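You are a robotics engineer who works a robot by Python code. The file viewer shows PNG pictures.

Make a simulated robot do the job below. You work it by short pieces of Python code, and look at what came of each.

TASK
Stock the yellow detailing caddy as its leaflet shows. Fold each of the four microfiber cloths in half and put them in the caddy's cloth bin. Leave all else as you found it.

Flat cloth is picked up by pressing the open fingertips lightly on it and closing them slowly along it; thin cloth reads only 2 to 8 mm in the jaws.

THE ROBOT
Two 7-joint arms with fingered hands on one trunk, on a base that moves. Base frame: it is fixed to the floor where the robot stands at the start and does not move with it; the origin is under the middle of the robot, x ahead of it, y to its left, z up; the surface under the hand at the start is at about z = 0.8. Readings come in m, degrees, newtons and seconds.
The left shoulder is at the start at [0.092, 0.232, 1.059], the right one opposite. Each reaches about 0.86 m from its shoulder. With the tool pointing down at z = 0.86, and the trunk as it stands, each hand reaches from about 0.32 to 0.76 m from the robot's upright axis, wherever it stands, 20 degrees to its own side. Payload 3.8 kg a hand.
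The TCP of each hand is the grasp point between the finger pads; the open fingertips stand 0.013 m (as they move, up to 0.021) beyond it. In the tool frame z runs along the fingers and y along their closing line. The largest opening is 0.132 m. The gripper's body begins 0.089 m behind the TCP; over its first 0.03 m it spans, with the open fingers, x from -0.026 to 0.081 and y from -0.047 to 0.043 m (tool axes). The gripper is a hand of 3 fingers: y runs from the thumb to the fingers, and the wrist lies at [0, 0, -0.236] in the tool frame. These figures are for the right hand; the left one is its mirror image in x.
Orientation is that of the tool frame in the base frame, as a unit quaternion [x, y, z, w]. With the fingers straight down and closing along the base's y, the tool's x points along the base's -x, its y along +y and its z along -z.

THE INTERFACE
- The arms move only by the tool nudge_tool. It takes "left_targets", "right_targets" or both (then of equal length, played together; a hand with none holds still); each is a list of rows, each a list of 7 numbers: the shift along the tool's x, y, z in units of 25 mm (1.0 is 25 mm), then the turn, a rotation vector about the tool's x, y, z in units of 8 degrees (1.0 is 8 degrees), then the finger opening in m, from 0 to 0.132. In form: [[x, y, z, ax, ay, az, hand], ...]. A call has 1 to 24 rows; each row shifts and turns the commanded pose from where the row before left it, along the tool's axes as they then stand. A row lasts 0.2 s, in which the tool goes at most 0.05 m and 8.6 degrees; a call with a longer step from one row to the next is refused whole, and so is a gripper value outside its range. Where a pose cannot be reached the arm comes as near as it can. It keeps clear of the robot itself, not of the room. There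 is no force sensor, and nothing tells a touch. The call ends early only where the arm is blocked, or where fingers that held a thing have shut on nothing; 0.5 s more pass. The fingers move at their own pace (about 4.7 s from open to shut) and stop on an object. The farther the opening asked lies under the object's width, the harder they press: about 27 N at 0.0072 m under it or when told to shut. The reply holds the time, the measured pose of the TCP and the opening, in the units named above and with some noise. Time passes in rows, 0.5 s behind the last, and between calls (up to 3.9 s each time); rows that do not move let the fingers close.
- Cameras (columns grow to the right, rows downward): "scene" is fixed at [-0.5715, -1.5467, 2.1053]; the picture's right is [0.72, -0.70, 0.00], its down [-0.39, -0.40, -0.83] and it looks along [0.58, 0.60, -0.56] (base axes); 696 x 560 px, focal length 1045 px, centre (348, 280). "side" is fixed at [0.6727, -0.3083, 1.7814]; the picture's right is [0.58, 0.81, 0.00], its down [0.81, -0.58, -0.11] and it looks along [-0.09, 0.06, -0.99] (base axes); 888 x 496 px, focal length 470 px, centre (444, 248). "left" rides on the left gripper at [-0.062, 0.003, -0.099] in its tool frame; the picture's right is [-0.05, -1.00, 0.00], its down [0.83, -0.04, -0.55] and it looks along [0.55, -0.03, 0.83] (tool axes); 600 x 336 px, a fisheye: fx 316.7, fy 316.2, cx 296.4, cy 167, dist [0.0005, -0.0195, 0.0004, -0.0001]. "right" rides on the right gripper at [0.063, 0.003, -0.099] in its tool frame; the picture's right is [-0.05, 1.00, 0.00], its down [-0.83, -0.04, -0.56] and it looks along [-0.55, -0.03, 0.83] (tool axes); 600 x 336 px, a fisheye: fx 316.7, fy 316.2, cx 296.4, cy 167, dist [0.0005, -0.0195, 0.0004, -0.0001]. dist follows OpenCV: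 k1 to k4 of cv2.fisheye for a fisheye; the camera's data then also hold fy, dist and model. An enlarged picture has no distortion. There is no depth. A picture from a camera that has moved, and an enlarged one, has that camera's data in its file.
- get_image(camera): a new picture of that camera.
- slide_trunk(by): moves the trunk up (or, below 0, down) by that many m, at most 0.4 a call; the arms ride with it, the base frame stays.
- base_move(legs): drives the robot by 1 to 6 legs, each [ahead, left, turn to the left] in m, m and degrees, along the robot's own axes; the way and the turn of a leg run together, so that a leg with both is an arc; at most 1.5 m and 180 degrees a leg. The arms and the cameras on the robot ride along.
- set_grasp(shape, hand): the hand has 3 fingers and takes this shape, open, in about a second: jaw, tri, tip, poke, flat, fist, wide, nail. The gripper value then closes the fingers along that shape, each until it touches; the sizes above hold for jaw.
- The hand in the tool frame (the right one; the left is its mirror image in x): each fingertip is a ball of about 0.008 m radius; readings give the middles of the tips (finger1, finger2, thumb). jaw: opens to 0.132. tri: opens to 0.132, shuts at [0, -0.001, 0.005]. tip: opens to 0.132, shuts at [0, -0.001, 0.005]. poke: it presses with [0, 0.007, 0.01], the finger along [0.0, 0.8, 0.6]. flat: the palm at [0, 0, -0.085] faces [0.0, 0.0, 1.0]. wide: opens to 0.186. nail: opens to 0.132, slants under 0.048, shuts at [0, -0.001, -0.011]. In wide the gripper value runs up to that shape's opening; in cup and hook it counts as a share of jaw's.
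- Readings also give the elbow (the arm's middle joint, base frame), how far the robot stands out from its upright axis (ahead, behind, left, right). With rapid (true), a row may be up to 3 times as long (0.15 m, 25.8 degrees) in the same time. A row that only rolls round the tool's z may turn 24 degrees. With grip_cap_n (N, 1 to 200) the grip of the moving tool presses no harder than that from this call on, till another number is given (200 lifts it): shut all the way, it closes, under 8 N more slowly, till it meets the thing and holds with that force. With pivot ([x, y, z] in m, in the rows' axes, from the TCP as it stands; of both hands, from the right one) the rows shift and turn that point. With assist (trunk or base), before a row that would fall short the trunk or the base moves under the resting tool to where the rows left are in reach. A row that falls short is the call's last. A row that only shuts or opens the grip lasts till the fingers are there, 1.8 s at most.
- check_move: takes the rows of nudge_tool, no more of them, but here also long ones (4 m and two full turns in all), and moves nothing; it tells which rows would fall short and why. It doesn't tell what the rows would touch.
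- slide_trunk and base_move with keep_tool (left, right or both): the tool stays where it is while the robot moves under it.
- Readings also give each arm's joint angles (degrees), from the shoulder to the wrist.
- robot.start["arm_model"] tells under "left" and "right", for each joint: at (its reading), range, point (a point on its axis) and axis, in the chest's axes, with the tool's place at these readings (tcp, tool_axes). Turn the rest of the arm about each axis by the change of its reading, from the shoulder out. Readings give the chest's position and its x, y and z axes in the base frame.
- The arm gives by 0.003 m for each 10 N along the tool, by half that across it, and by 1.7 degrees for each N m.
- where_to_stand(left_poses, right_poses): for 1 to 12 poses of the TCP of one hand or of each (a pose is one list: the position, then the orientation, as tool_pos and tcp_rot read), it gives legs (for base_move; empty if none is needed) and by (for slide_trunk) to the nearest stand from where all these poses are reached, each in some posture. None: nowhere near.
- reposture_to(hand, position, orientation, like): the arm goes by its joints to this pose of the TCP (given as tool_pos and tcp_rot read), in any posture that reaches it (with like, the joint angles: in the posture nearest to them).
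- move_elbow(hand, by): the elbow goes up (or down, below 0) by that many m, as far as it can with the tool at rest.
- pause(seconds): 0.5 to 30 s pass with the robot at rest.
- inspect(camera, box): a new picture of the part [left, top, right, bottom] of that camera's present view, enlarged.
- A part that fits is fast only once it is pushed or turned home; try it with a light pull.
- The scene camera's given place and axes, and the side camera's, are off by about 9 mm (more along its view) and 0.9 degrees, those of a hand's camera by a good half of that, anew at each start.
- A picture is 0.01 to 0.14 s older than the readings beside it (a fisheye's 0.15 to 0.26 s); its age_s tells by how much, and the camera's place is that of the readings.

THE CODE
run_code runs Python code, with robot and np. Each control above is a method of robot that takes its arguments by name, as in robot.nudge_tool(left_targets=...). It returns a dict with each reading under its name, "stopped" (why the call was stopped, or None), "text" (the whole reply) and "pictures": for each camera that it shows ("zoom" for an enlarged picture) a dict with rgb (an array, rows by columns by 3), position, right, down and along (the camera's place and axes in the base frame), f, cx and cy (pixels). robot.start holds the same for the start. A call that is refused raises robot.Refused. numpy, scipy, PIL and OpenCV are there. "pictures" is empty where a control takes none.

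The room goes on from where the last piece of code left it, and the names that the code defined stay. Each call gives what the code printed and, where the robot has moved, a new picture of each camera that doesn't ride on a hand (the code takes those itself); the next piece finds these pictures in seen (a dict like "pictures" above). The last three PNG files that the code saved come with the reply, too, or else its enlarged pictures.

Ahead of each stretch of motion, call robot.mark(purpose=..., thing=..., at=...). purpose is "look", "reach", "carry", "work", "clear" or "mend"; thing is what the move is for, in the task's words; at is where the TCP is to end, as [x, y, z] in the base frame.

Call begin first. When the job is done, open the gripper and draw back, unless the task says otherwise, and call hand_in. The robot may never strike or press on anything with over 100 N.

Request:
begin()

```text
The code runs in /workdir/runs/start0.
clock: 0.0
left_tool_pos: [0.5379, 0.0813, 1.02]
left_tcp_rot: [0.001, 1.0, -0.002, -0.003]
left_finger_gap: 0.1318
left_shape: jaw
left_fingertips: [[-0.0122, 0.0741, 0.0055], [0.0119, 0.0738, 0.0047], [0.0002, -0.0746, 0.0035]]
left_joint angles: [148.3, 52.5, -95.1, 80.6, 121.2, -93.3, 147.0]
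left_elbow: [0.358, 0.3168, 1.224]
right_tool_pos: [0.3337, -0.3263, 0.947]
right_tcp_rot: [0.002, 1.0, 0.001, -0.003]
right_finger_gap: 0.1318
right_shape: jaw
right_fingertips: [[0.0124, 0.0741, 0.0051], [-0.0127, 0.0743, 0.0052], [0.0001, -0.0753, 0.0043]]
right_joint angles: [55.8, 133.4, -14.1, 132.4, -50.6, 76.0, 128.5]
right_elbow: [0.0899, -0.4899, 1.2381]
trunk travel left (down, up): [-0.344, 0.138]
robot x, y, heading: [0.0016, -0.0003, -0.3]
stands out: [0.62, 0.28, 0.39, 0.57]
chest position: [0.048, 0.0001, 1.0428]
chest axes: [[0.8696, 0.0, -0.4937], [0.0, 1.0, 0.0], [0.4937, 0.0, 0.8696]]
at 0 s; pictures: scene, side
```

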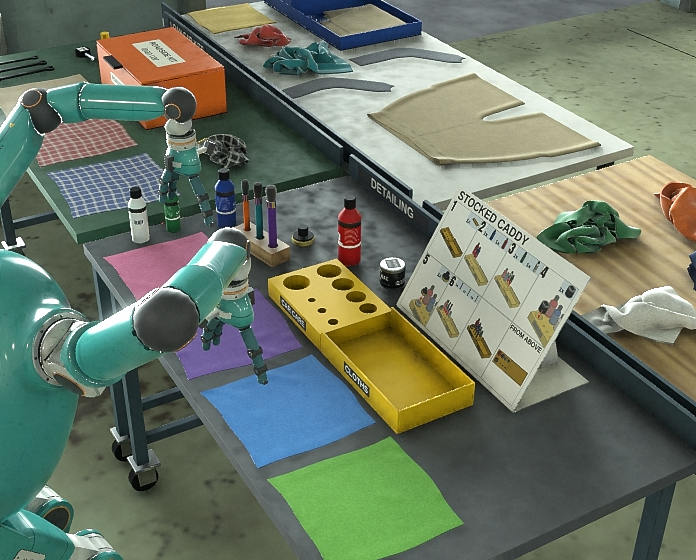

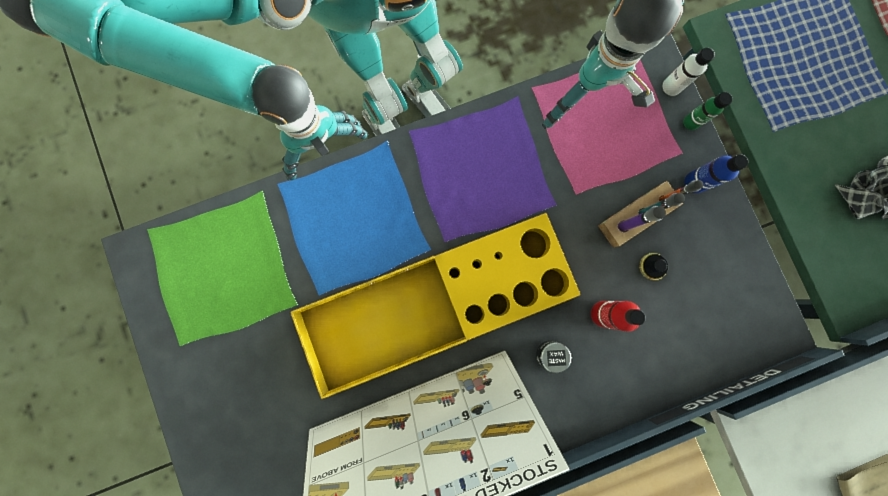

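```python
from PIL import Image
print(robot.start.keys())
def sv(p,name):
    Image.fromarray(p['rgb']).save(name)
r=robot.inspect(camera='scene',box=[390,180,600,420])
print(r['text'])
sv(r['pictures']['zoom'],'leaf.png')
r=robot.inspect(camera='side',box=[290,340,590,496])
Image.fromarray(r['pictures']['zoom']['rgb']).rotate(180).save('leaf2.png')
print(robot.start['arm_model'])
```

```text
dict_keys(['stopped', 'text', 'clock', 'left_tool_pos', 'left_tcp_rot', 'left_finger_gap', 'left_shape', 'left_fingertips', 'left_joint angles', 'left_elbow', 'right_tool_pos', 'right_tcp_rot', 'right_finger_gap', 'right_shape', 'right_fingertips', 'right_joint angles', 'right_elbow', 'trunk travel left (down, up)', 'robot x, y, heading', 'stands out', 'chest position', 'chest axes', 'pictures', 'arm_model'])
2.33 times; it has an f, cx and cy of its own
{'left': {'at': [148.34, 52.53, -95.1, 80.64, 121.22, -93.33, 147.04], 'range': [[-66.0, 170.0], [-23.0, 147.0], [-147.0, 147.0], [2.0, 144.0], [-164.0, 164.0], [-115.0, 115.0], [-172.0, 172.0]], 'point': [[0.02, 0.1739, 0.0], [0.0307, 0.2317, 0.0361], [0.0721, 0.2653, 0.1168], [0.1799, 0.3169, 0.3105], [0.2327, 0.2515, 0.3642], [0.3223, 0.0818, 0.4283], [0.3492, 0.0816, 0.3803]], 'axis': [[0.0, -0.9553, -0.2955], [-0.8512, -0.1551, 0.5014], [-0.4281, -0.3474, -0.8343], [0.8209, 0.2366, -0.5198], [-0.4426, 0.8388, -0.3172], [-0.7342, -0.5421, -0.4089], [-0.4883, 0.003, 0.8727]], 'slides': [False, False, False, False, False, False, False], 'tcp': [0.4377, 0.0811, 0.2221], 'tool_axes': [[-0.8727, 0.0023, -0.4883], [0.0035, 1.0, -0.0015], [0.4883, -0.003, -0.8727]]}, 'right': {'at': [55.76, 133.36, -14.11, 132.41, -50.63, 76.05, 128.46], 'range': [[-66.0, 170.0], [-23.0, 147.0], [-147.0, 147.0], [2.0, 144.0], [-164.0, 164.0], [-115.0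, 115.0], [-172.0, 172.0]], 'point': [[0.02, -0.1739, 0.0], [0.0369, -0.2403, 0.0085], [0.0016, -0.3161, 0.0571], [-0.0592, -0.4902, 0.1906], [0.0219, -0.4481, 0.2307], [0.1802, -0.3265, 0.2638], [0.2071, -0.3264, 0.2158]], 'axis': [[0.0, -0.9553, 0.2955], [-0.5627, -0.2443, -0.7898], [-0.3646, -0.7841, 0.5023], [-0.5824, 0.6129, 0.534], [0.7823, 0.601, 0.1635], [-0.5401, 0.7853, -0.3025], [0.4896, 0.0009, -0.8719]], 'slides': [False, False, False, False, False, False, False], 'tcp': [0.2959, -0.3263, 0.0577], 'tool_axes': [[-0.8719, 0.0037, -0.4896], [0.0027, 1.0, 0.0026], [0.4896, 0.0009, -0.8719]]}}
at 0 s; pictures: leaf.png, leaf2.png
```

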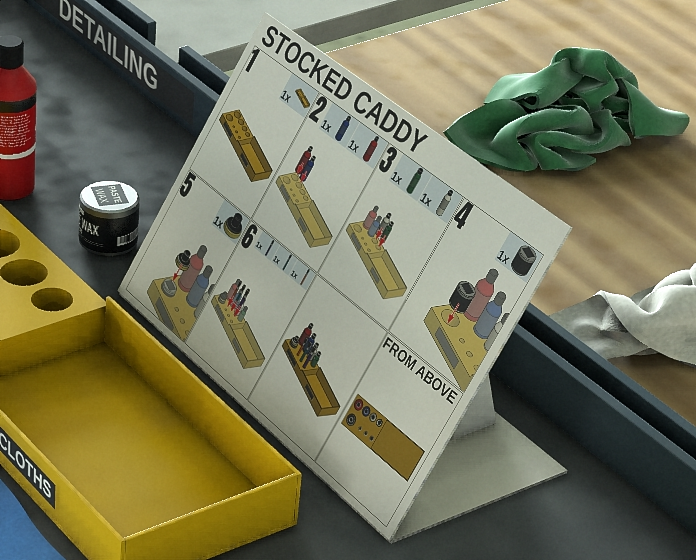

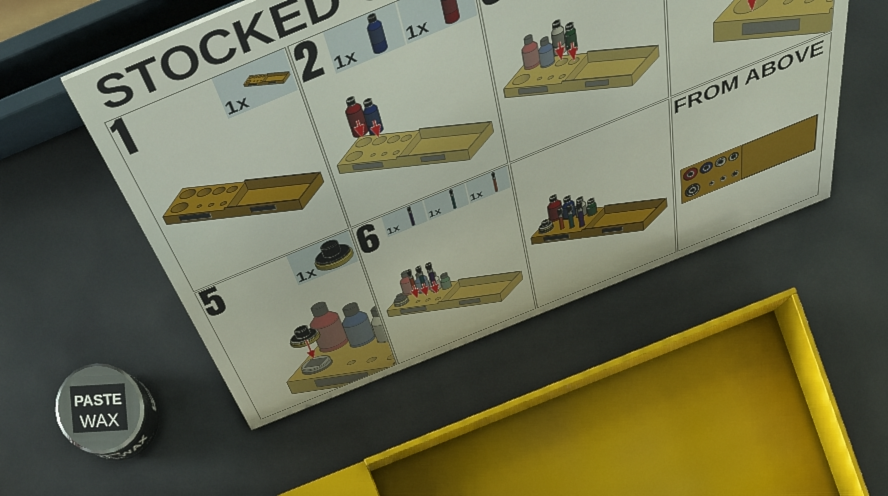

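```python
def zoom(cam,box,name,rot=0):
    r=robot.inspect(camera=cam,box=box)
    p=r['pictures']['zoom']
    im=Image.fromarray(p['rgb'])
    if rot: im=im.rotate(rot,expand=True)
    im.save(name)
    return p
zoom('side',[405,385,495,445],'a.png',180)
zoom('side',[305,405,425,470],'b.png',180)
zoom('side',[360,430,500,496],'c.png',180)
```

```text
at 0 s; pictures: a.png, b.png, c.png
```

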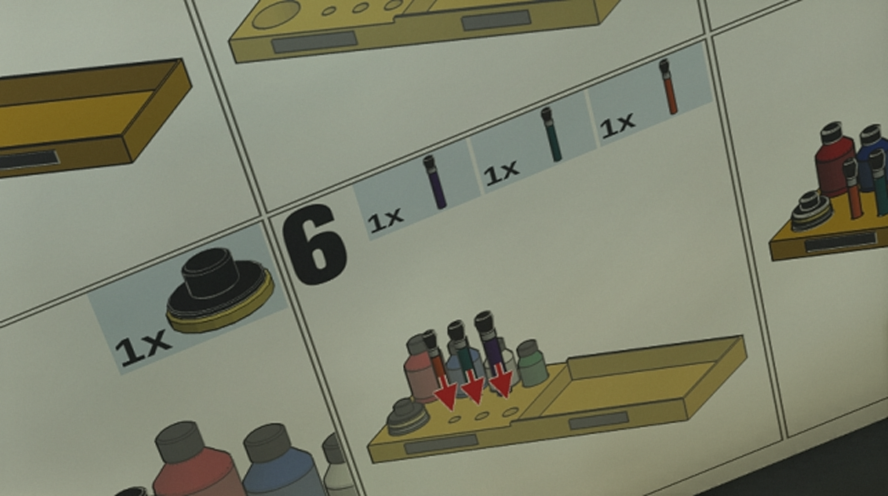

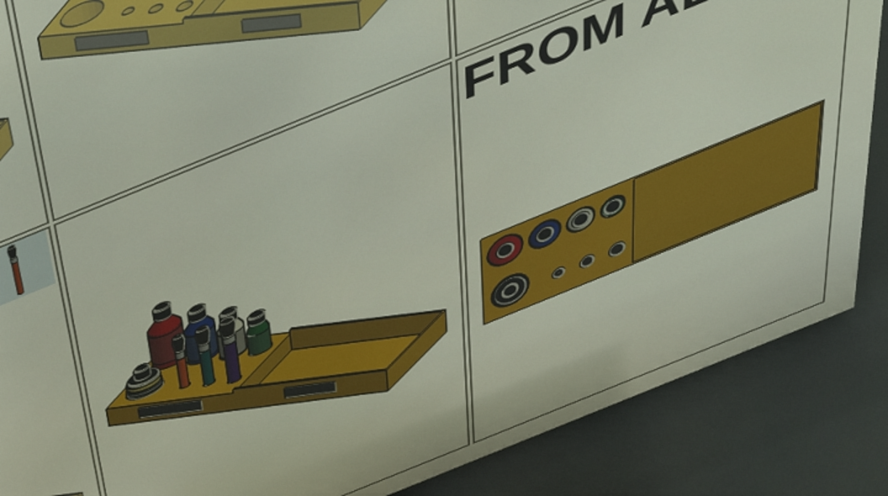

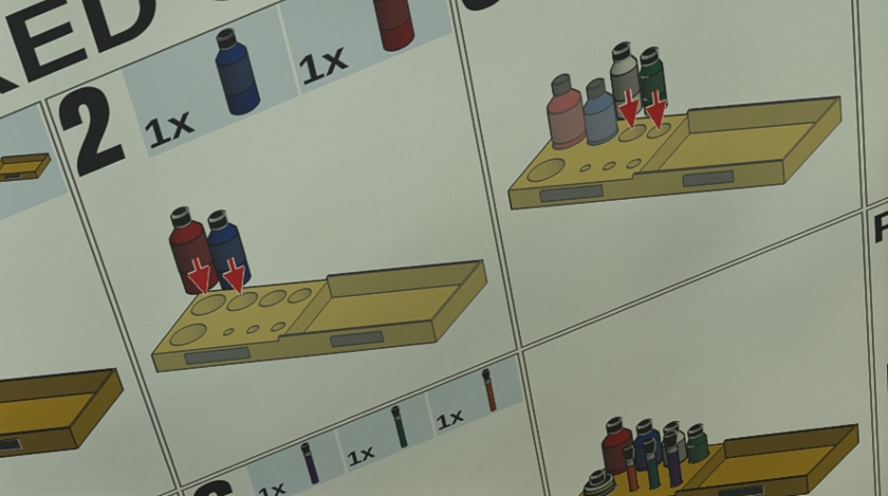

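```python
zoom('scene',[455,205,555,315],'a.png')
zoom('scene',[405,255,505,365],'b.png')
zoom('scene',[480,255,590,395],'c.png')
```

```text
at 0 s; pictures: a.png, b.png, c.png
```

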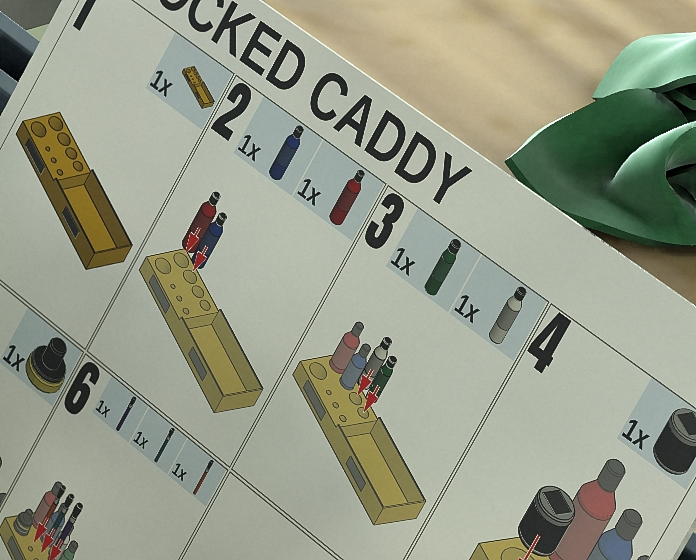

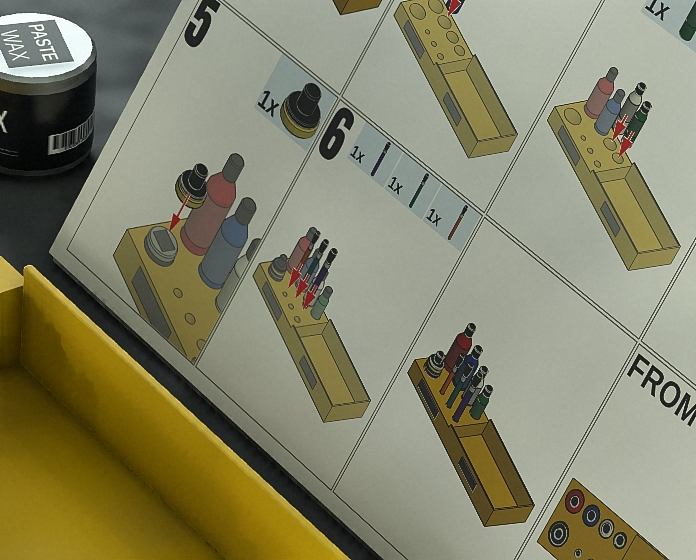

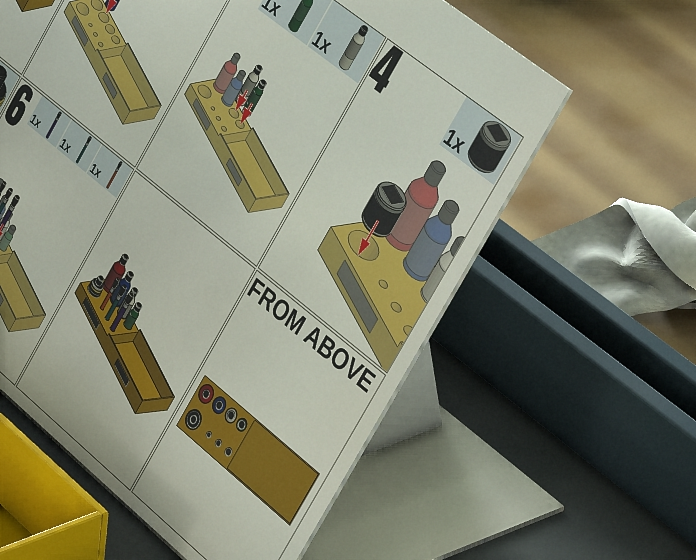

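```python
Z={}
Z['s1']=zoom('scene',[115,150,305,290],'a.png')
Z['s2']=zoom('scene',[255,180,425,350],'b.png')
Z['d1']=zoom('side',[570,30,790,270],'c.png')
```

```text
at 0 s; pictures: a.png, b.png, c.png
```

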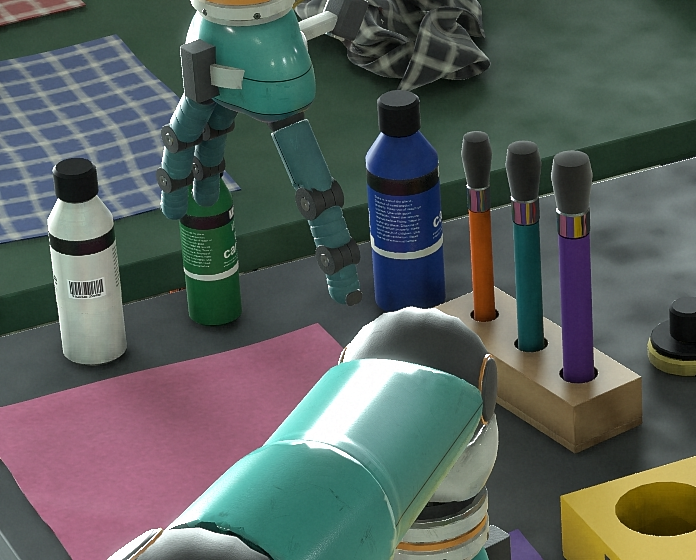

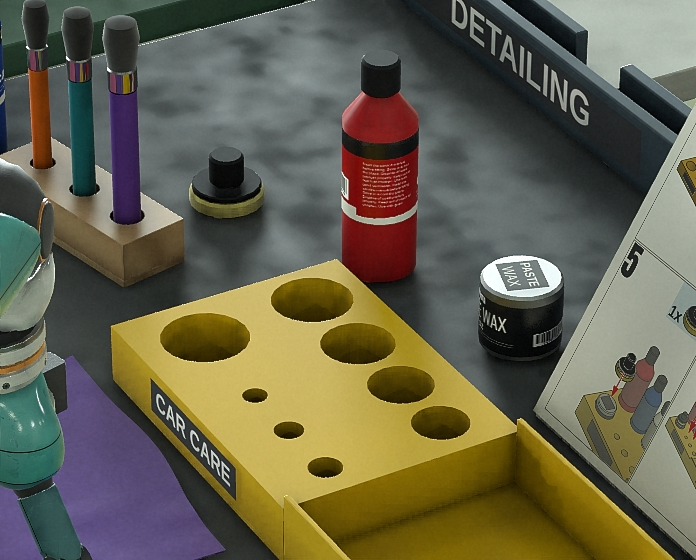

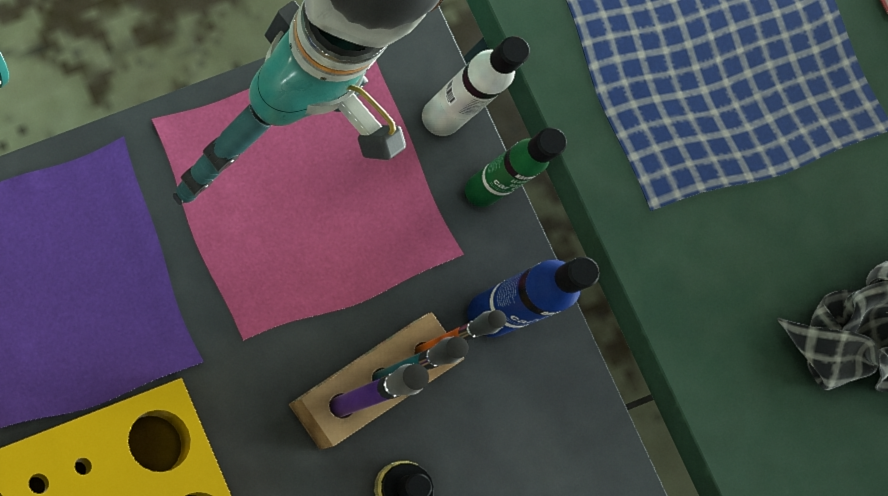

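```python
Z['d2']=zoom('side',[425,200,685,385],'a.png')
Z['d3']=zoom('side',[270,230,500,410],'b.png')
Z['s3']=zoom('scene',[260,290,490,440],'c.png')
for k,p in robot.start['pictures'].items():
    print(k,{a:b for a,b in p.items() if a!='rgb'})
for k,p in Z.items():
    print(k,p['rgb'].shape,{a:b for a,b in p.items() if a!='rgb'})
```

```text
scene {'position': array([-0.5715, -1.5467,  2.1053]), 'right': array([ 0.7188, -0.6952,  0.    ]), 'down': array([-0.3867, -0.3998, -0.8311]), 'along': array([ 0.5778,  0.5974, -0.5562]), 'f': 1045.0, 'cx': 348.0, 'cy': 280.0, 'age_s': 0.05}
right {'position': array([ 0.2711, -0.3222,  1.0464]), 'right': array([0.055 , 0.9985, 0.0016]), 'down': array([ 0.8331, -0.0468,  0.5512]), 'along': array([ 0.5505, -0.0289, -0.8344]), 'f': 316.7, 'cx': 296.4, 'cy': 167.0, 'fy': 316.2, 'dist': array([ 0.0005, -0.0195,  0.0004, -0.0001]), 'model': 'fisheye', 'age_s': 0.251}
left {'position': array([0.6011, 0.0852, 1.1185]), 'right': array([ 0.0502, -0.9988,  0.0018]), 'down': array([-0.8272, -0.0406,  0.5604]), 'along': array([-0.5597, -0.0296, -0.8282]), 'f': 316.7, 'cx': 296.4, 'cy': 167.0, 'fy': 316.2, 'dist': array([ 0.0005, -0.0195,  0.0004, -0.0001]), 'model': 'fisheye', 'age_s': 0.167}
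side {'position': array([ 0.6727, -0.3083,  1.7814]), 'right': array([0.5822, 0.8131, 0.    ]), 'down': array([ 0.8082, -0.5787, -0.1094]), 'along': array([-0.0889,  0.0637, -0.994 ]), 'f': 469.7, 'cx': 444.0, 'cy': 248.0, 'age_s': 0.042}
s1 (560, 696, 3) {'position': array([-0.5715, -1.5467,  2.1053]), 'right': array([ 0.7188, -0.6952,  0.    ]), 'down': array([-0.3867, -0.3998, -0.8311]), 'along': array([ 0.5778,  0.5974, -0.5562]), 'f': 3827.9, 'cx': 853.5, 'cy': 499.8, 'age_s': 0.05}
s2 (560, 696, 3) {'position': array([-0.5715, -1.5467,  2.1053]), 'right': array([ 0.7188, -0.6952,  0.    ]), 'down': array([-0.3867, -0.3998, -0.8311]), 'along': array([ 0.5778,  0.5974, -0.5562]), 'f': 3442.3, 'cx': 374.4, 'cy': 329.4, 'age_s': 0.05}
d1 (496, 888, 3) {'position': array([ 0.6727, -0.3083,  1.7814]), 'right': array([0.5822, 0.8131, 0.    ]), 'down': array([ 0.8082, -0.5787, -0.1094]), 'along': array([-0.0889,  0.0637, -0.994 ]), 'f': 970.7, 'cx': -29.6, 'cy': 450.5, 'age_s': 0.042}
d2 (496, 888, 3) {'position': array([ 0.6727, -0.3083,  1.7814]), 'right': array([0.5822, 0.8131, 0.    ]), 'down': array([ 0.8082, -0.5787, -0.1094]), 'along': array([-0.0889,  0.0637, -0.994 ]), 'f': 1259.3, 'cx': 146.4, 'cy': 128.7, 'age_s': 0.042}
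d3 (496, 888, 3) {'position': array([ 0.6727, -0.3083,  1.7814]), 'right': array([0.5822, 0.8131, 0.    ]), 'down': array([ 0.8082, -0.5787, -0.1094]), 'along': array([-0.0889,  0.0637, -0.994 ]), 'f': 1294.3, 'cx': 606.6, 'cy': 49.6, 'age_s': 0.042}
s3 (560, 696, 3) {'position': array([-0.5715, -1.5467,  2.1053]), 'right': array([ 0.7188, -0.6952,  0.    ]), 'down': array([-0.3867, -0.3998, -0.8311]), 'along': array([ 0.5778,  0.5974, -0.5562]), 'f': 3162.2, 'cx': 266.3, 'cy': 22.8, 'age_s': 0.05}
at 0 s; pictures: a.png, b.png, c.png
```

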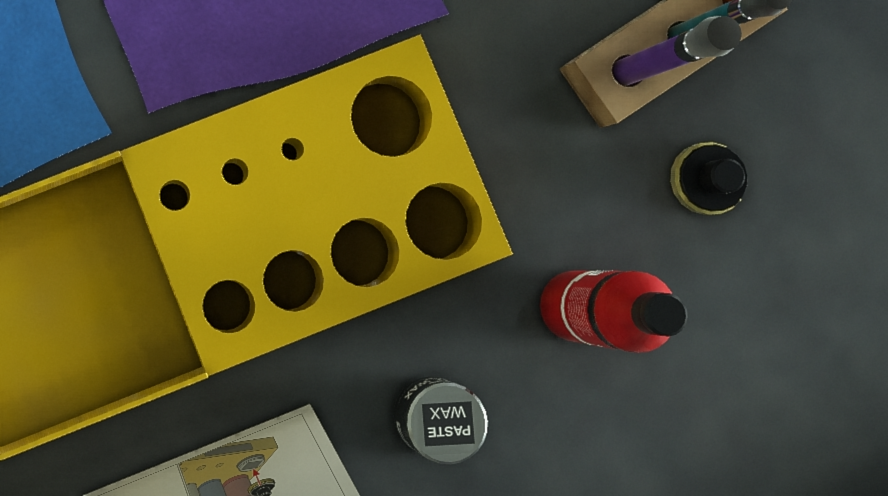

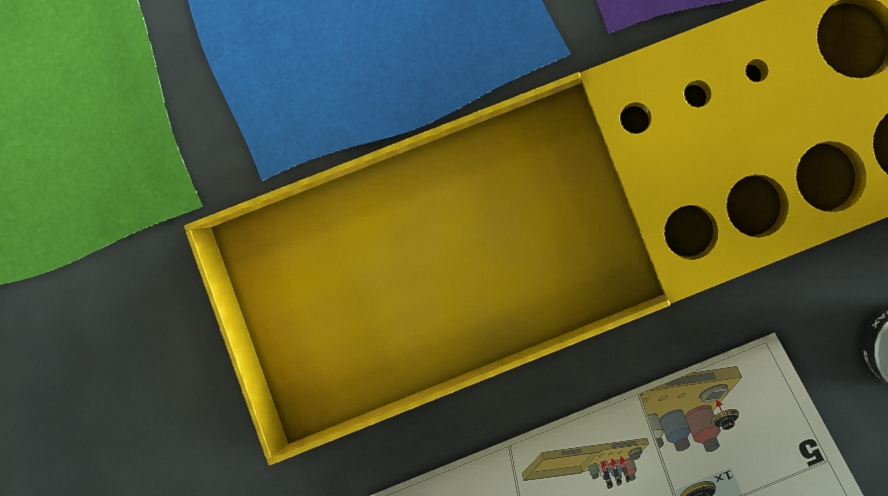

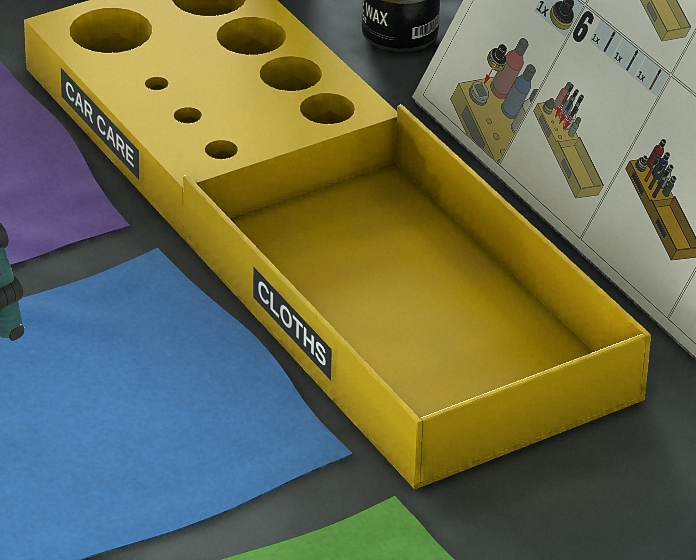

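```python
import cv2
from scipy.spatial.transform import Rotation as Rot
from scipy.optimize import least_squares
np.set_printoptions(precision=4,suppress=True,linewidth=160)
P0=robot.start['pictures']
L0=robot.get_image(camera='left')['pictures']['left']; sv(L0,'a.png')
R0=robot.get_image(camera='right')['pictures']['right']; sv(R0,'b.png')
def camR(p): return np.array([p['right'],p['down'],p['along']]).T
def ray_cam(p,u,v):
    if p.get('model')=='fisheye':
        K=np.array([[p['f'],0,p['cx']],[0,p['fy'],p['cy']],[0,0,1.]])
        x=cv2.fisheye.undistortPoints(np.array([[[u,v]]],float),K,np.array(p['dist'],float)).ravel()
        d=np.array([x[0],x[1],1.])
    else: d=np.array([(u-p['cx'])/p['f'],(v-p['cy'])/p['f'],1.])
    return d/np.linalg.norm(d)
def ray(p,u,v): 
    d=camR(p)@ray_cam(p,u,v); return np.array(p['position']),d/np.linalg.norm(d)
def onz(p,u,v,z):
    o,d=ray(p,u,v); return o+d*(z-o[2])/d[2]
def tri(obs):
    A=np.zeros((3,3));b=np.zeros(3);rs=[]
    for p,u,v in obs:
        o,d=ray(p,u,v);M=np.eye(3)-np.outer(d,d);A+=M;b+=M@o;rs.append((o,M))
    X=np.linalg.solve(A,b)
    return X,[round(float(np.linalg.norm(M@(X-o))),4) for o,M in rs]
pts={'cadA':[('s2',111,326),('d2',422,36)],'cadB':[('s2',337,259),('d2',512,254)],
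'binC':[('s3',419,419),('d3',186,229)],'binD':[('s3',650,334),('d3',270,464)],
'hWax':[('s2',205,337),('d2',391,116)],'hRed':[('s2',312,299),('d2',443,221)],'hBlue':[('s2',357,343),('d2',365,252)],'hWhite':[('s2',401,384),('d2',293,281)],'hGreen':[('s2',441,423),('d2',229,306)],
'hO':[('s2',255,395),('d2',292,149)],'hT':[('s2',289,430),('d2',235,172)],'hP':[('s2',325,467),('d2',175,195)],
'redtop':[('s2',381,59),('d2',664,315)],'waxtop':[('s2',521,274),('d2',448,423)],'apptop':[('s2',226,155),('d2',728,176)],
'bluetop':[('s1',398,99),('d1',584,272)],'whitetop':[('s1',74,166),('d1',516,50)],
'Otop':[('s1',476,135),('d1',497,319)],'Ttop':[('s1',523,146),('d1',458,347)],'Ptop':[('s1',572,157),('d1',417,376)],
'bluecl':[('s3',352,455),('d3',262,181)],'bluecl2':[('s3',158,248),('d3',570,54)],'purpcl':[('s3',130,227),('d3',608,33)],'greencl':[('s3',395,496),('d3',202,206)],'pinkcl':[('s1',319,323),('d1',463,254)]}
for k,o in pts.items():
    print(k,*tri([(Z[n],u,v) for n,u,v in o]))
```

```text
cadA [ 0.6513 -0.0268  0.8077] [0.001, 0.001]
cadB [ 0.8261 -0.0697  0.8037] [0.004, 0.004]
binC [ 0.5137 -0.566   0.8401] [0.0058, 0.0058]
binD [ 0.6837 -0.6083  0.836 ] [0.0083, 0.0083]
hWax [ 0.687  -0.0841  0.8097] [0.0021, 0.0021]
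hRed [ 0.7746 -0.0987  0.8072] [0.0038, 0.0038]
hBlue [ 0.7579 -0.1617  0.8093] [0.0045, 0.0045]
hWhite [ 0.743  -0.2198  0.812 ] [0.0049, 0.0049]
hGreen [ 0.7297 -0.2707  0.8131] [0.005, 0.005]
hO [ 0.6625 -0.162   0.8129] [0.0027, 0.0027]
hT [ 0.6509 -0.208   0.8141] [0.0032, 0.0032]
hP [ 0.6382 -0.2559  0.816 ] [0.0035, 0.0035]
redtop [ 0.8987 -0.0399  0.9237] [0.0046, 0.0046]
waxtop [ 0.8942 -0.1869  0.8159] [0.007, 0.007]
apptop [0.8801 0.1089 0.7891] [0.0027, 0.0027]
bluetop [0.7917 0.3049 0.9045] [0.0028, 0.0028]
whitetop [0.5876 0.3904 0.9002] [0.0059, 0.0059]
Otop [0.7768 0.2018 0.9222] [0.0018, 0.0018]
Ttop [0.7747 0.1505 0.9347] [0.0015, 0.0015]
Ptop [0.7723 0.0984 0.948 ] [0.0012, 0.0012]
bluecl [ 0.5081 -0.515   0.7819] [0.0052, 0.0052]
bluecl2 [ 0.5669 -0.2671  0.7745] [0.0027, 0.0027]
purpcl [ 0.5708 -0.2334  0.7719] [0.0023, 0.0023]
greencl [ 0.4977 -0.5622  0.7852] [0.0052, 0.0052]
pinkcl [0.7196 0.316  0.7549] [0.0027, 0.0027]
at 0 s; pictures: a.png, b.png
```

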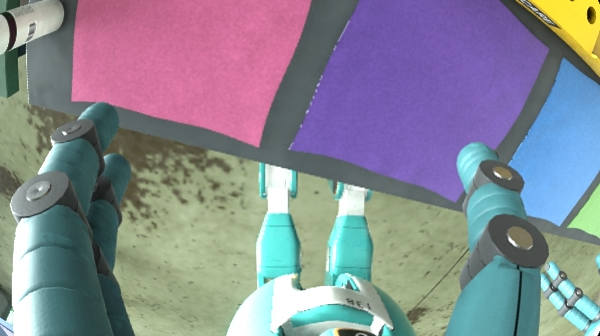

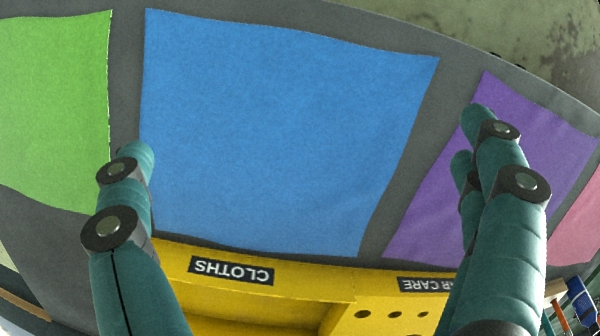

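```python
import time
Z['d4']=zoom('side',[265,95,413,193],'a.png')
Z['s4']=zoom('scene',[180,290,296,400],'b.png')
Z['d5']=zoom('side',[125,170,345,360],'c.png')
def pose(r,h): return np.array(r[h+'_tool_pos']),Rot.from_quat(r[h+'_tcp_rot'])
def proj(p,X):
    X=np.atleast_2d(X); c=(X-p['position'])@camR(p)
    if p.get('model')=='fisheye':
        r=np.hypot(c[:,0],c[:,1]); th=np.arctan2(r,c[:,2]); k=p['dist']
        td=th*(1+k[0]*th**2+k[1]*th**4+k[2]*th**6+k[3]*th**8)
        s=td/np.maximum(r,1e-12)
        return np.c_[p['cx']+p['f']*c[:,0]*s,p['cy']+p['fy']*c[:,1]*s]
    return np.c_[p['cx']+p['f']*c[:,0]/c[:,2],p['cy']+p['f']*c[:,1]/c[:,2]]
for h in ['left','right']:
    t,R=pose(robot.start,h)
    T=t+R.apply(robot.start[h+'_fingertips'])
    print(h,T)
    for n in ['d4','s4','s1','d1']: print(n,proj(Z[n],T).round(1).tolist())
    print(proj(L0 if h=='left' else R0,T))
```

```text
left [[0.5502 0.1554 1.0141]
 [0.5261 0.1551 1.0151]
 [0.5375 0.0067 1.0168]]
d4 [[1880.3, -64.4], [1836.9, -120.6], [1507.9, 150.5]]
s4 [[25.2, -536.5], [-20.9, -519.3], [216.2, -406.3]]
s1 [[218.3, 150.4], [185.1, 162.8], [355.7, 244.1]]
d1 [[339.9, 108.0], [322.2, 85.0], [187.8, 195.7]]
[[116.5951 119.5519]
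 [128.4015 169.7909]
 [470.6057 164.1714]]
right [[ 0.3216 -0.2521  0.9421]
 [ 0.3467 -0.252   0.9419]
 [ 0.3333 -0.4016  0.9426]]
d4 [[541.1, 160.4], [580.4, 214.5], [217.7, 418.2]]
s4 [[199.1, 234.3], [253.4, 206.1], [489.7, 404.5]]
s1 [[343.4, 705.0], [382.5, 684.7], [552.5, 827.5]]
d1 [[-206.9, 199.8], [-190.9, 221.9], [-339.0, 305.1]]
[[475.885  120.7858]
 [463.5519 171.631 ]
 [121.5811 163.0275]]
at 0 s; pictures: a.png, b.png, c.png
```

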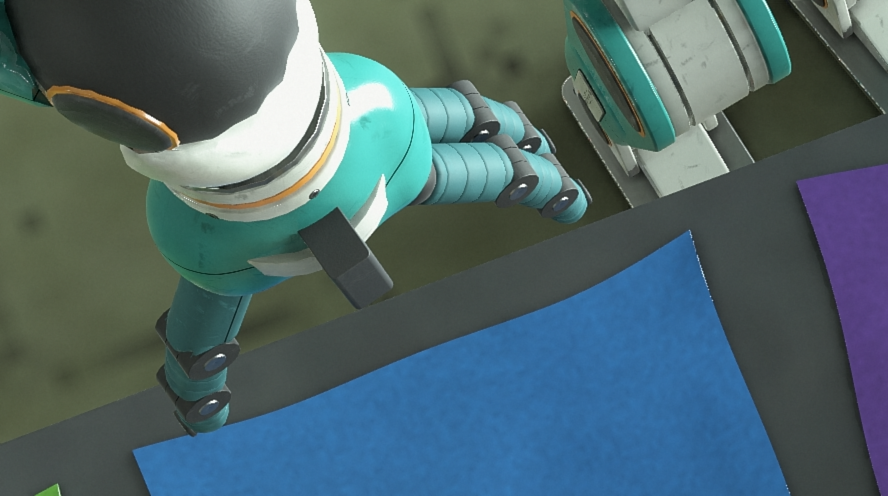

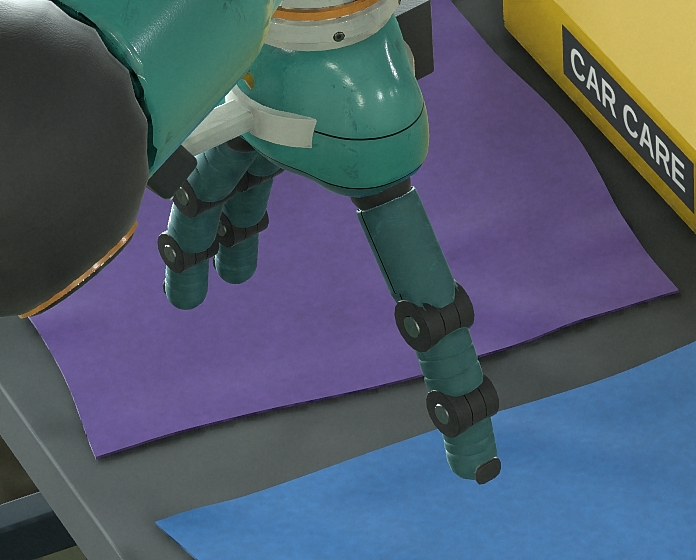

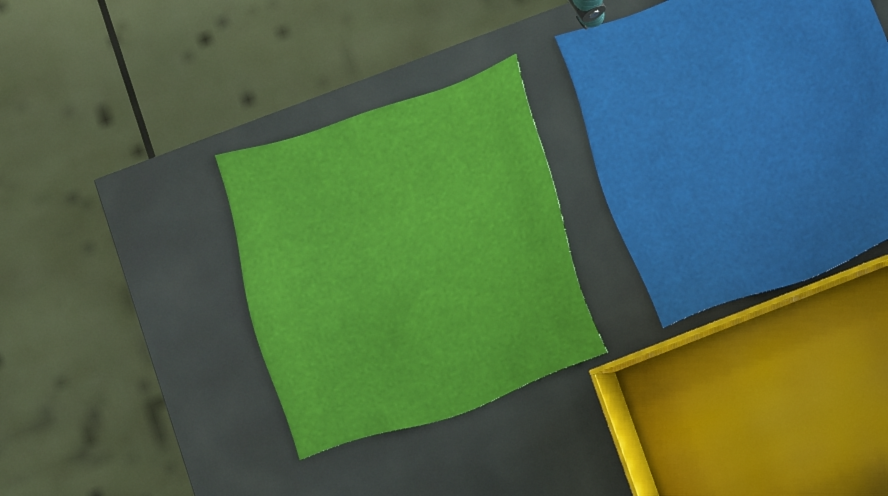

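```python
T_START=time.time()
Z['r1']=zoom('right',[300,150,600,336],'a.png')
Z['r2']=zoom('right',[340,20,600,170],'b.png')
Z['r3']=zoom('right',[40,0,240,110],'c.png')
for k in ['r1','r2','r3']: print({a:b for a,b in Z[k].items() if a!='rgb'})
```

```text
{'position': array([ 0.2711, -0.3222,  1.0464]), 'right': array([0.055 , 0.9985, 0.0016]), 'down': array([ 0.8331, -0.0468,  0.5512]), 'along': array([ 0.5505, -0.0289, -0.8344]), 'f': 269.4, 'cx': 22.2, 'cy': 22.2, 'age_s': 0.251}
{'position': array([ 0.2711, -0.3222,  1.0464]), 'right': array([0.055 , 0.9985, 0.0016]), 'down': array([ 0.8331, -0.0468,  0.5512]), 'along': array([ 0.5505, -0.0289, -0.8344]), 'f': 373.4, 'cx': -51.9, 'cy': 455.1, 'age_s': 0.251}
{'position': array([ 0.2711, -0.3222,  1.0464]), 'right': array([0.055 , 0.9985, 0.0016]), 'down': array([ 0.8331, -0.0468,  0.5512]), 'along': array([ 0.5505, -0.0289, -0.8344]), 'f': 557.0, 'cx': 701.1, 'cy': 579.8, 'age_s': 0.251}
at 0 s; pictures: a.png, b.png, c.png
```

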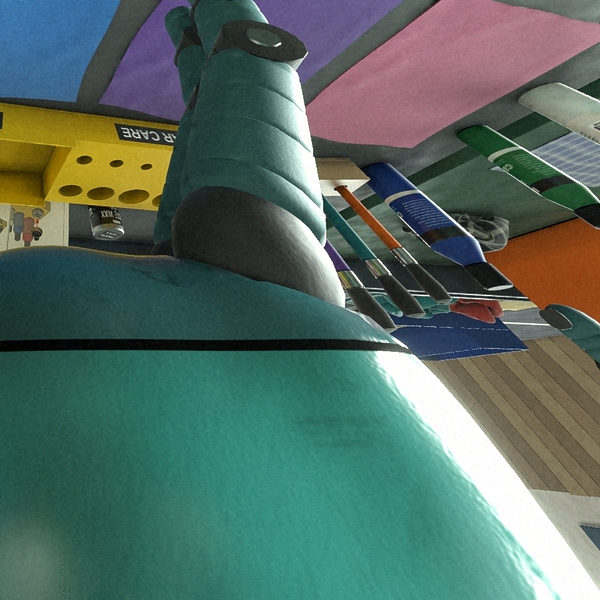

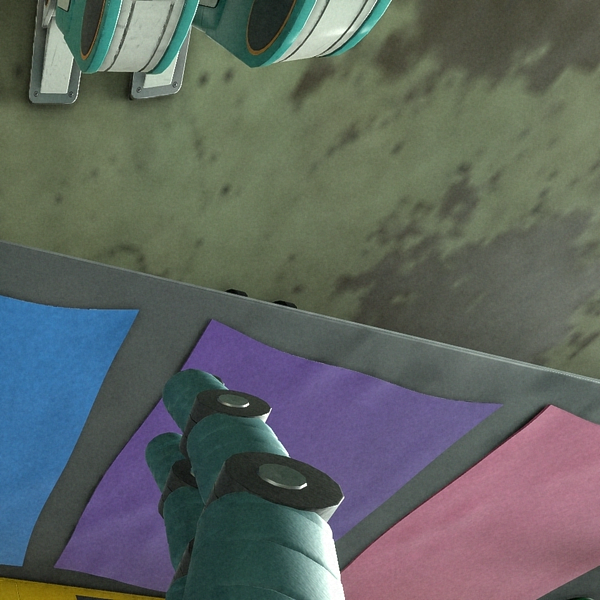

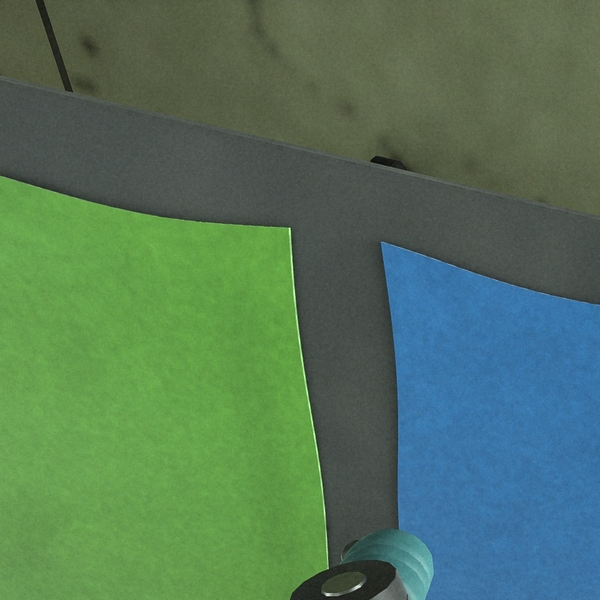

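```python
Z['l1']=zoom('left',[0,0,320,180],'a.png')
Z['l2']=zoom('left',[400,0,600,220],'b.png')
Z['s5']=zoom('scene',[190,370,480,560],'c.png')
for k in ['l1','l2']: print({a:b for a,b in Z[k].items() if a!='rgb'})
```

```text
{'position': array([0.6011, 0.0852, 1.1185]), 'right': array([ 0.0502, -0.9988,  0.0018]), 'down': array([-0.8272, -0.0406,  0.5604]), 'along': array([-0.5597, -0.0296, -0.8282]), 'f': 330.1, 'cx': 572.5, 'cy': 451.2, 'age_s': 0.167}
{'position': array([0.6011, 0.0852, 1.1185]), 'right': array([ 0.0502, -0.9988,  0.0018]), 'down': array([-0.8272, -0.0406,  0.5604]), 'along': array([-0.5597, -0.0296, -0.8282]), 'f': 249.2, 'cx': 65.4, 'cy': 534.2, 'age_s': 0.167}
at 0 s; pictures: a.png, b.png, c.png
```

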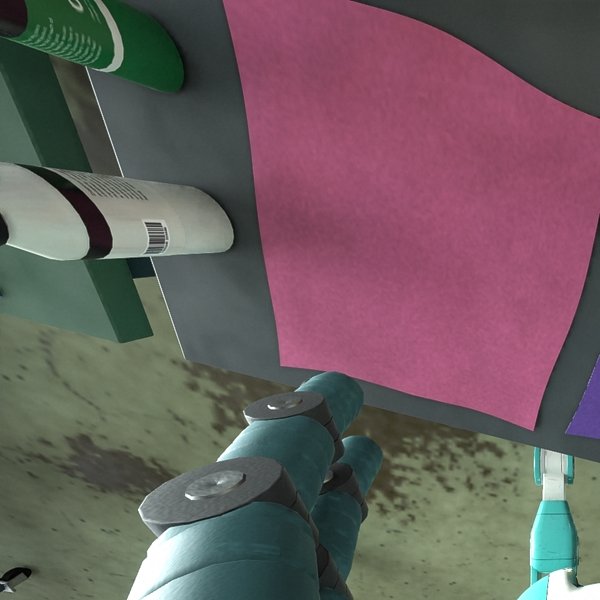

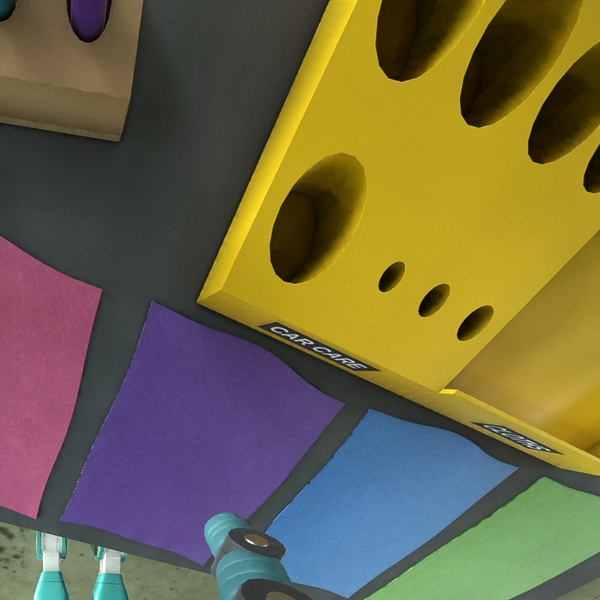

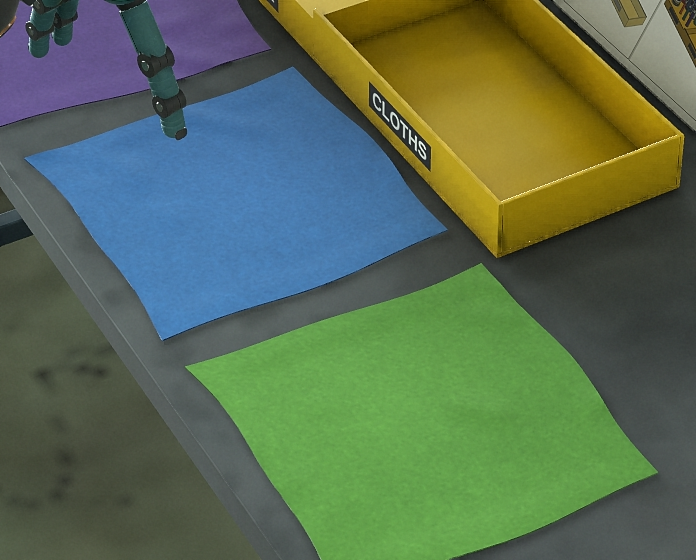

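```python
def camof(n):
    if 'cam' in Z[n]: return Z[n]['cam']
    return {'s':'scene','d':'side','l':'left','r':'right'}[n[0]]
OBS={k:list(v) for k,v in pts.items() if not k.endswith('cl') and not k.endswith('cl2')}
OBS.update({
'c_gNR':[('d5',216,155)],'c_gNL':[('d5',517,54),('d4',59,484),('r3',290,228),('s5',185,367)],
'c_gFL':[('d5',607,353),('d3',202,206),('s3',395,496),('s5',482,264),('l2',543,477)],'c_gFR':[('d5',300,459),('s5',658,472)],
'c_bNR':[('d5',556,37),('d4',133,450),('r3',381,241),('s5',162,339)],'c_bNL':[('d4',691,230),('r2',139,310),('s4',156,521),('s5',25,158)],
'c_bFL':[('d3',570,54),('d2',111,133),('s3',158,248),('s5',293,67),('l2',370,409),('r1',75,100),('r2',22,566)],
'c_bFR':[('d3',262,181),('d5',664,327),('s3',352,455),('s5',447,231),('l2',518,468)],
'c_pNR':[('d4',797,181),('s4',96,457),('r2',212,320)],'c_pNL':[('d1',124,138),('r2',503,404),('l1',565,433),('l2',61,521)],
'c_pFL':[('d1',203,362),('d2',449,14),('l2',151,301)],'c_pFR':[('d3',608,33),('d2',148,113),('s3',130,227),('s4',679,291),('r1',99,102),('r2',54,567),('l2',345,403)],
'c_kNR':[('d1',152,119),('r2',551,405),('l1',534,431),('l2',37,518)],'c_kNL':[('l1',281,365)],'c_kFR':[('d1',244,339),('l2',101,289)],'c_kFL':[('d1',463,254),('s1',319,323)]})
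OBS['cadA']+= [('l2',198,301)]
for k,o in {'hWax':('l2',318,218),'hO':('l2',392,277),'hT':('l2',433,300),'hP':('l2',475,323)}.items(): OBS[k].append(o)
for k,o in {'hP':('r1',84,160),'hT':('r1',116,163),'hO':('r1',146,166),'hGreen':('r1',70,191),'hWhite':('r1',102,194)}.items(): OBS[k].append(o)
# known robot points: (shot id, hand, base position, obs)
KN=[]
tl,Rl=pose(robot.start,'left'); TL=tl+Rl.apply(robot.start['left_fingertips'])
tr,Rr=pose(robot.start,'right'); TR=tr+Rr.apply(robot.start['right_fingertips'])
KN+=[('right0',TR[0],[('d4',538,143),('s4',187,290)]),('right0',TR[1],[('d4',569,205),('s4',236,265)]),('right0',TR[2],[('d4',208,414),('s4',470,461)]),
     ('left0',TL[0],[('s1',206,193)]),('left0',TL[1],[('s1',175,207)]),('left0',TL[2],[('s1',344,291),('d1',184,195)])]
for n in Z: Z[n]['shot']={'l':'left0','r':'right0'}.get(n[0])
GROUPS={'table':lambda k:k.startswith('c_'),'top':lambda k:k.startswith('h') or k.startswith('cad'),'rim':lambda k:k.startswith('bin')}
CAL={}
def corrected(p,cam,shot=None,cal=None):
    cal=CAL if cal is None else cal
    R=camR(p); u,_,vt=np.linalg.svd(R); R=u@vt
    c=cal.get(cam,np.zeros(6)); pos=np.array(p['position'])+R@c[:3]; R=R@Rot.from_rotvec(c[3:]).as_matrix()
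    if shot in cal:
        s=cal[shot]; pos=pos+s[:3]; R=Rot.from_rotvec(s[3:]).as_matrix()@R
    q=dict(p); q.update(position=pos,right=R[:,0],down=R[:,1],along=R[:,2]); return q
def C(n): return corrected(Z[n],camof(n),Z[n].get('shot'))
def bundle(verbose=True):
    global PT,GZ
    cams=['scene','side','left','right']
    used=set(n for o in OBS.values() for n,_,_ in o)|set(n for _,_,o in KN for n,_,_ in o)
    shots=sorted(set(Z[n]['shot'] for n in used if Z[n].get('shot'))|set(s for s,_,_ in KN))
    names=list(OBS); gs=list(GROUPS)
    X0=[]
    for k in names:
        o=OBS[k]
        if len(set((camof(n),Z[n].get('shot')) for n,_,_ in o))>1: X0.append(tri([(C(n),u,v) for n,u,v in o])[0])
        else: X0.append(onz(C(o[0][0]),o[0][1],o[0][2],0.77))
    x0=np.r_[np.concatenate([CAL.get(c,np.zeros(6)) for c in cams+shots]),np.array(X0).ravel(),[0.77,0.81,0.83][:len(gs)]]
    nc=len(cams+shots)
    rc={(n,u,v):ray_cam(Z[n],u,v) for o in list(OBS.values())+[o for _,_,o in KN] for n,u,v in o}
    def unpack(x):
        return {c:x[6*i:6*i+6] for i,c in enumerate(cams+shots)},dict(zip(names,x[6*nc:6*nc+3*len(names)].reshape(-1,3))),dict(zip(gs,x[6*nc+3*len(names):]))
    def res(x,lab=None):
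        cal,X,gz=unpack(x); r=[]
        cc={n:corrected(Z[n],camof(n),Z[n].get('shot'),cal) for n in used}; RR={n:camR(cc[n]) for n in used}
        def ob(P,n,u,v,spx,k):
            d=(P-cc[n]['position'])@RR[n]; dist=np.linalg.norm(d); e=np.cross(d/dist,rc[(n,u,v)])
            sg=np.hypot(spx/Z[n]['f'],0.0004/dist)
            r.append(e/sg)
            if lab is not None: lab.append((k,n,np.linalg.norm(e)/sg,np.linalg.norm(e)*dist))
        for k in names:
            for n,u,v in OBS[k]: ob(X[k],n,u,v,1.2,k)
            for g in gs:
                if GROUPS[g](k): r.append([(X[k][2]-gz[g])/(0.001 if g=='table' else 0.0004)])
        for s,P,o in KN:
            for n,u,v in o: ob(P+cal[s][:3],n,u,v,4,s)
        for c in cams:
            sp,sr=(0.006,np.radians(0.55)) if c in('scene','side') else (0.003,np.radians(0.33))
            r.append(cal[c][:3]/(sp*np.array([1,1,1.5]))); r.append(cal[c][3:]/sr)
        for s in shots: r.append(cal[s][:3]/0.002); r.append(cal[s][3:]/np.radians(0.25))
        return np.concatenate(r)
    s=least_squares(res,x0,loss='soft_l1',f_scale=2,x_scale=0.01,max_nfev=15)
    cal,PT,GZ=unpack(s.x); CAL.update(cal)
    lab=[];res(s.x,lab)
    if verbose:
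        for c in cams+shots: print(c,(cal[c][:3]*1000).round(1),np.degrees(cal[c][3:]).round(2))
        print(GZ,'cost',s.cost); print([(k,n,round(a,1),round(b*1000,1)) for k,n,a,b in lab if a>2])
bundle()
for k,v in PT.items(): print(k,v)
```

```text
scene [  5.1  -8.  -21.7] [-0.02  0.01  0.11]
side [-1.5 -0.4 11.9] [0.02 0.28 0.11]
left [-0.1 -2.7  3.8] [-0.05 -0.3  -0.04]
right [-4.6  1.2 -4. ] [ 0.26  0.06 -0.09]
left0 [ -4.4   0.1 -13.6] [ 0.23  0.05 -0.11]
right0 [ -4.8   1.1 -12.8] [0.02 0.21 0.1 ]
{'table': np.float64(0.7827911738763706), 'top': np.float64(0.8204823202444999), 'rim': np.float64(0.8394517703479174)} cost 198.92347006718646
[('cadA', 'l2', np.float64(6.9), np.float64(10.7)), ('cadB', 's2', np.float64(2.9), np.float64(2.7)), ('binD', 's3', np.float64(2.7), np.float64(2.4)), ('hWax', 'l2', np.float64(3.2), np.float64(5.3)), ('hO', 'l2', np.float64(2.0), np.float64(3.8)), ('redtop', 's2', np.float64(2.0), np.float64(1.9)), ('waxtop', 's2', np.float64(2.2), np.float64(2.0)), ('waxtop', 'd2', np.float64(2.3), np.float64(2.3)), ('apptop', 's2', np.float64(2.1), np.float64(2.0)), ('apptop', 'd2', np.float64(2.2), np.float64(2.5)), ('bluetop', 's1', np.float64(2.0), np.float64(1.9)), ('bluetop', 'd1', np.float64(3.4), np.float64(4.6)), ('whitetop', 'd1', np.float64(3.0), np.float64(4.3)), ('Otop', 'd1', np.float64(2.8), np.float64(3.5)), ('Ttop', 'd1', np.float64(2.5), np.float64(3.1)), ('Ptop', 'd1', np.float64(2.4), np.float64(2.9)), ('c_gNR', 'd5', np.float64(2.3), np.float64(2.8)), ('c_gNL', 's5', np.float64(2.0), np.float64(2.0)), ('c_bNR', 's5', np.float64(2.2), np.float64(2.3)), ('c_bNL', 'd4', np.float64(2.2), np.float64(1.5)), ('c_kNL', 'l1', np.float64(3.9), np.float64(6.6)), ('right0', 'd4', np.float64(3.7), np.float64(5.9)), ('right0', 's4',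 np.float64(2.0), np.float64(3.2))]
cadA [ 0.6519 -0.0301  0.8201]
cadB [ 0.8233 -0.076   0.8203]
binC [ 0.5189 -0.5621  0.8391]
binD [ 0.6866 -0.6058  0.8399]
hWax [ 0.6884 -0.0875  0.8205]
hRed [ 0.7737 -0.103   0.8203]
hBlue [ 0.7579 -0.1644  0.8204]
hWhite [ 0.7442 -0.2208  0.8205]
hGreen [ 0.7313 -0.271   0.8205]
hO [ 0.6648 -0.1634  0.8207]
hT [ 0.6537 -0.2084  0.8207]
hP [ 0.6415 -0.2553  0.8208]
redtop [ 0.8964 -0.0456  0.9357]
waxtop [ 0.8933 -0.1893  0.8253]
apptop [0.8795 0.104  0.7996]
bluetop [0.7933 0.2985 0.9149]
whitetop [0.5916 0.3858 0.9075]
Otop [0.7776 0.1949 0.9336]
Ttop [0.7752 0.1436 0.9465]
Ptop [0.7724 0.0915 0.9601]
c_gNR [ 0.1837 -0.7301  0.7822]
c_gNL [ 0.2597 -0.4832  0.7845]
c_gFL [ 0.5032 -0.5584  0.7835]
c_gFR [ 0.433  -0.7994  0.786 ]
c_bNR [ 0.2659 -0.4496  0.7849]
c_bNL [ 0.3245 -0.2042  0.7834]
c_bFL [ 0.5702 -0.2659  0.7803]
c_bFR [ 0.5127 -0.5111  0.7823]
c_pNR [ 0.3326 -0.1546  0.7826]
c_pNL [0.4068 0.0861 0.7829]
c_pFL [0.6504 0.0084 0.7829]
c_pFR [ 0.5742 -0.2328  0.7792]
c_kNR [0.4085 0.1215 0.7833]
c_kNL [0.4671 0.3814 0.7819]
c_kFR [0.6558 0.0571 0.7831]
c_kFL [0.7195 0.3065 0.7697]
at 0 s; pictures: none, as the robot has not moved
```

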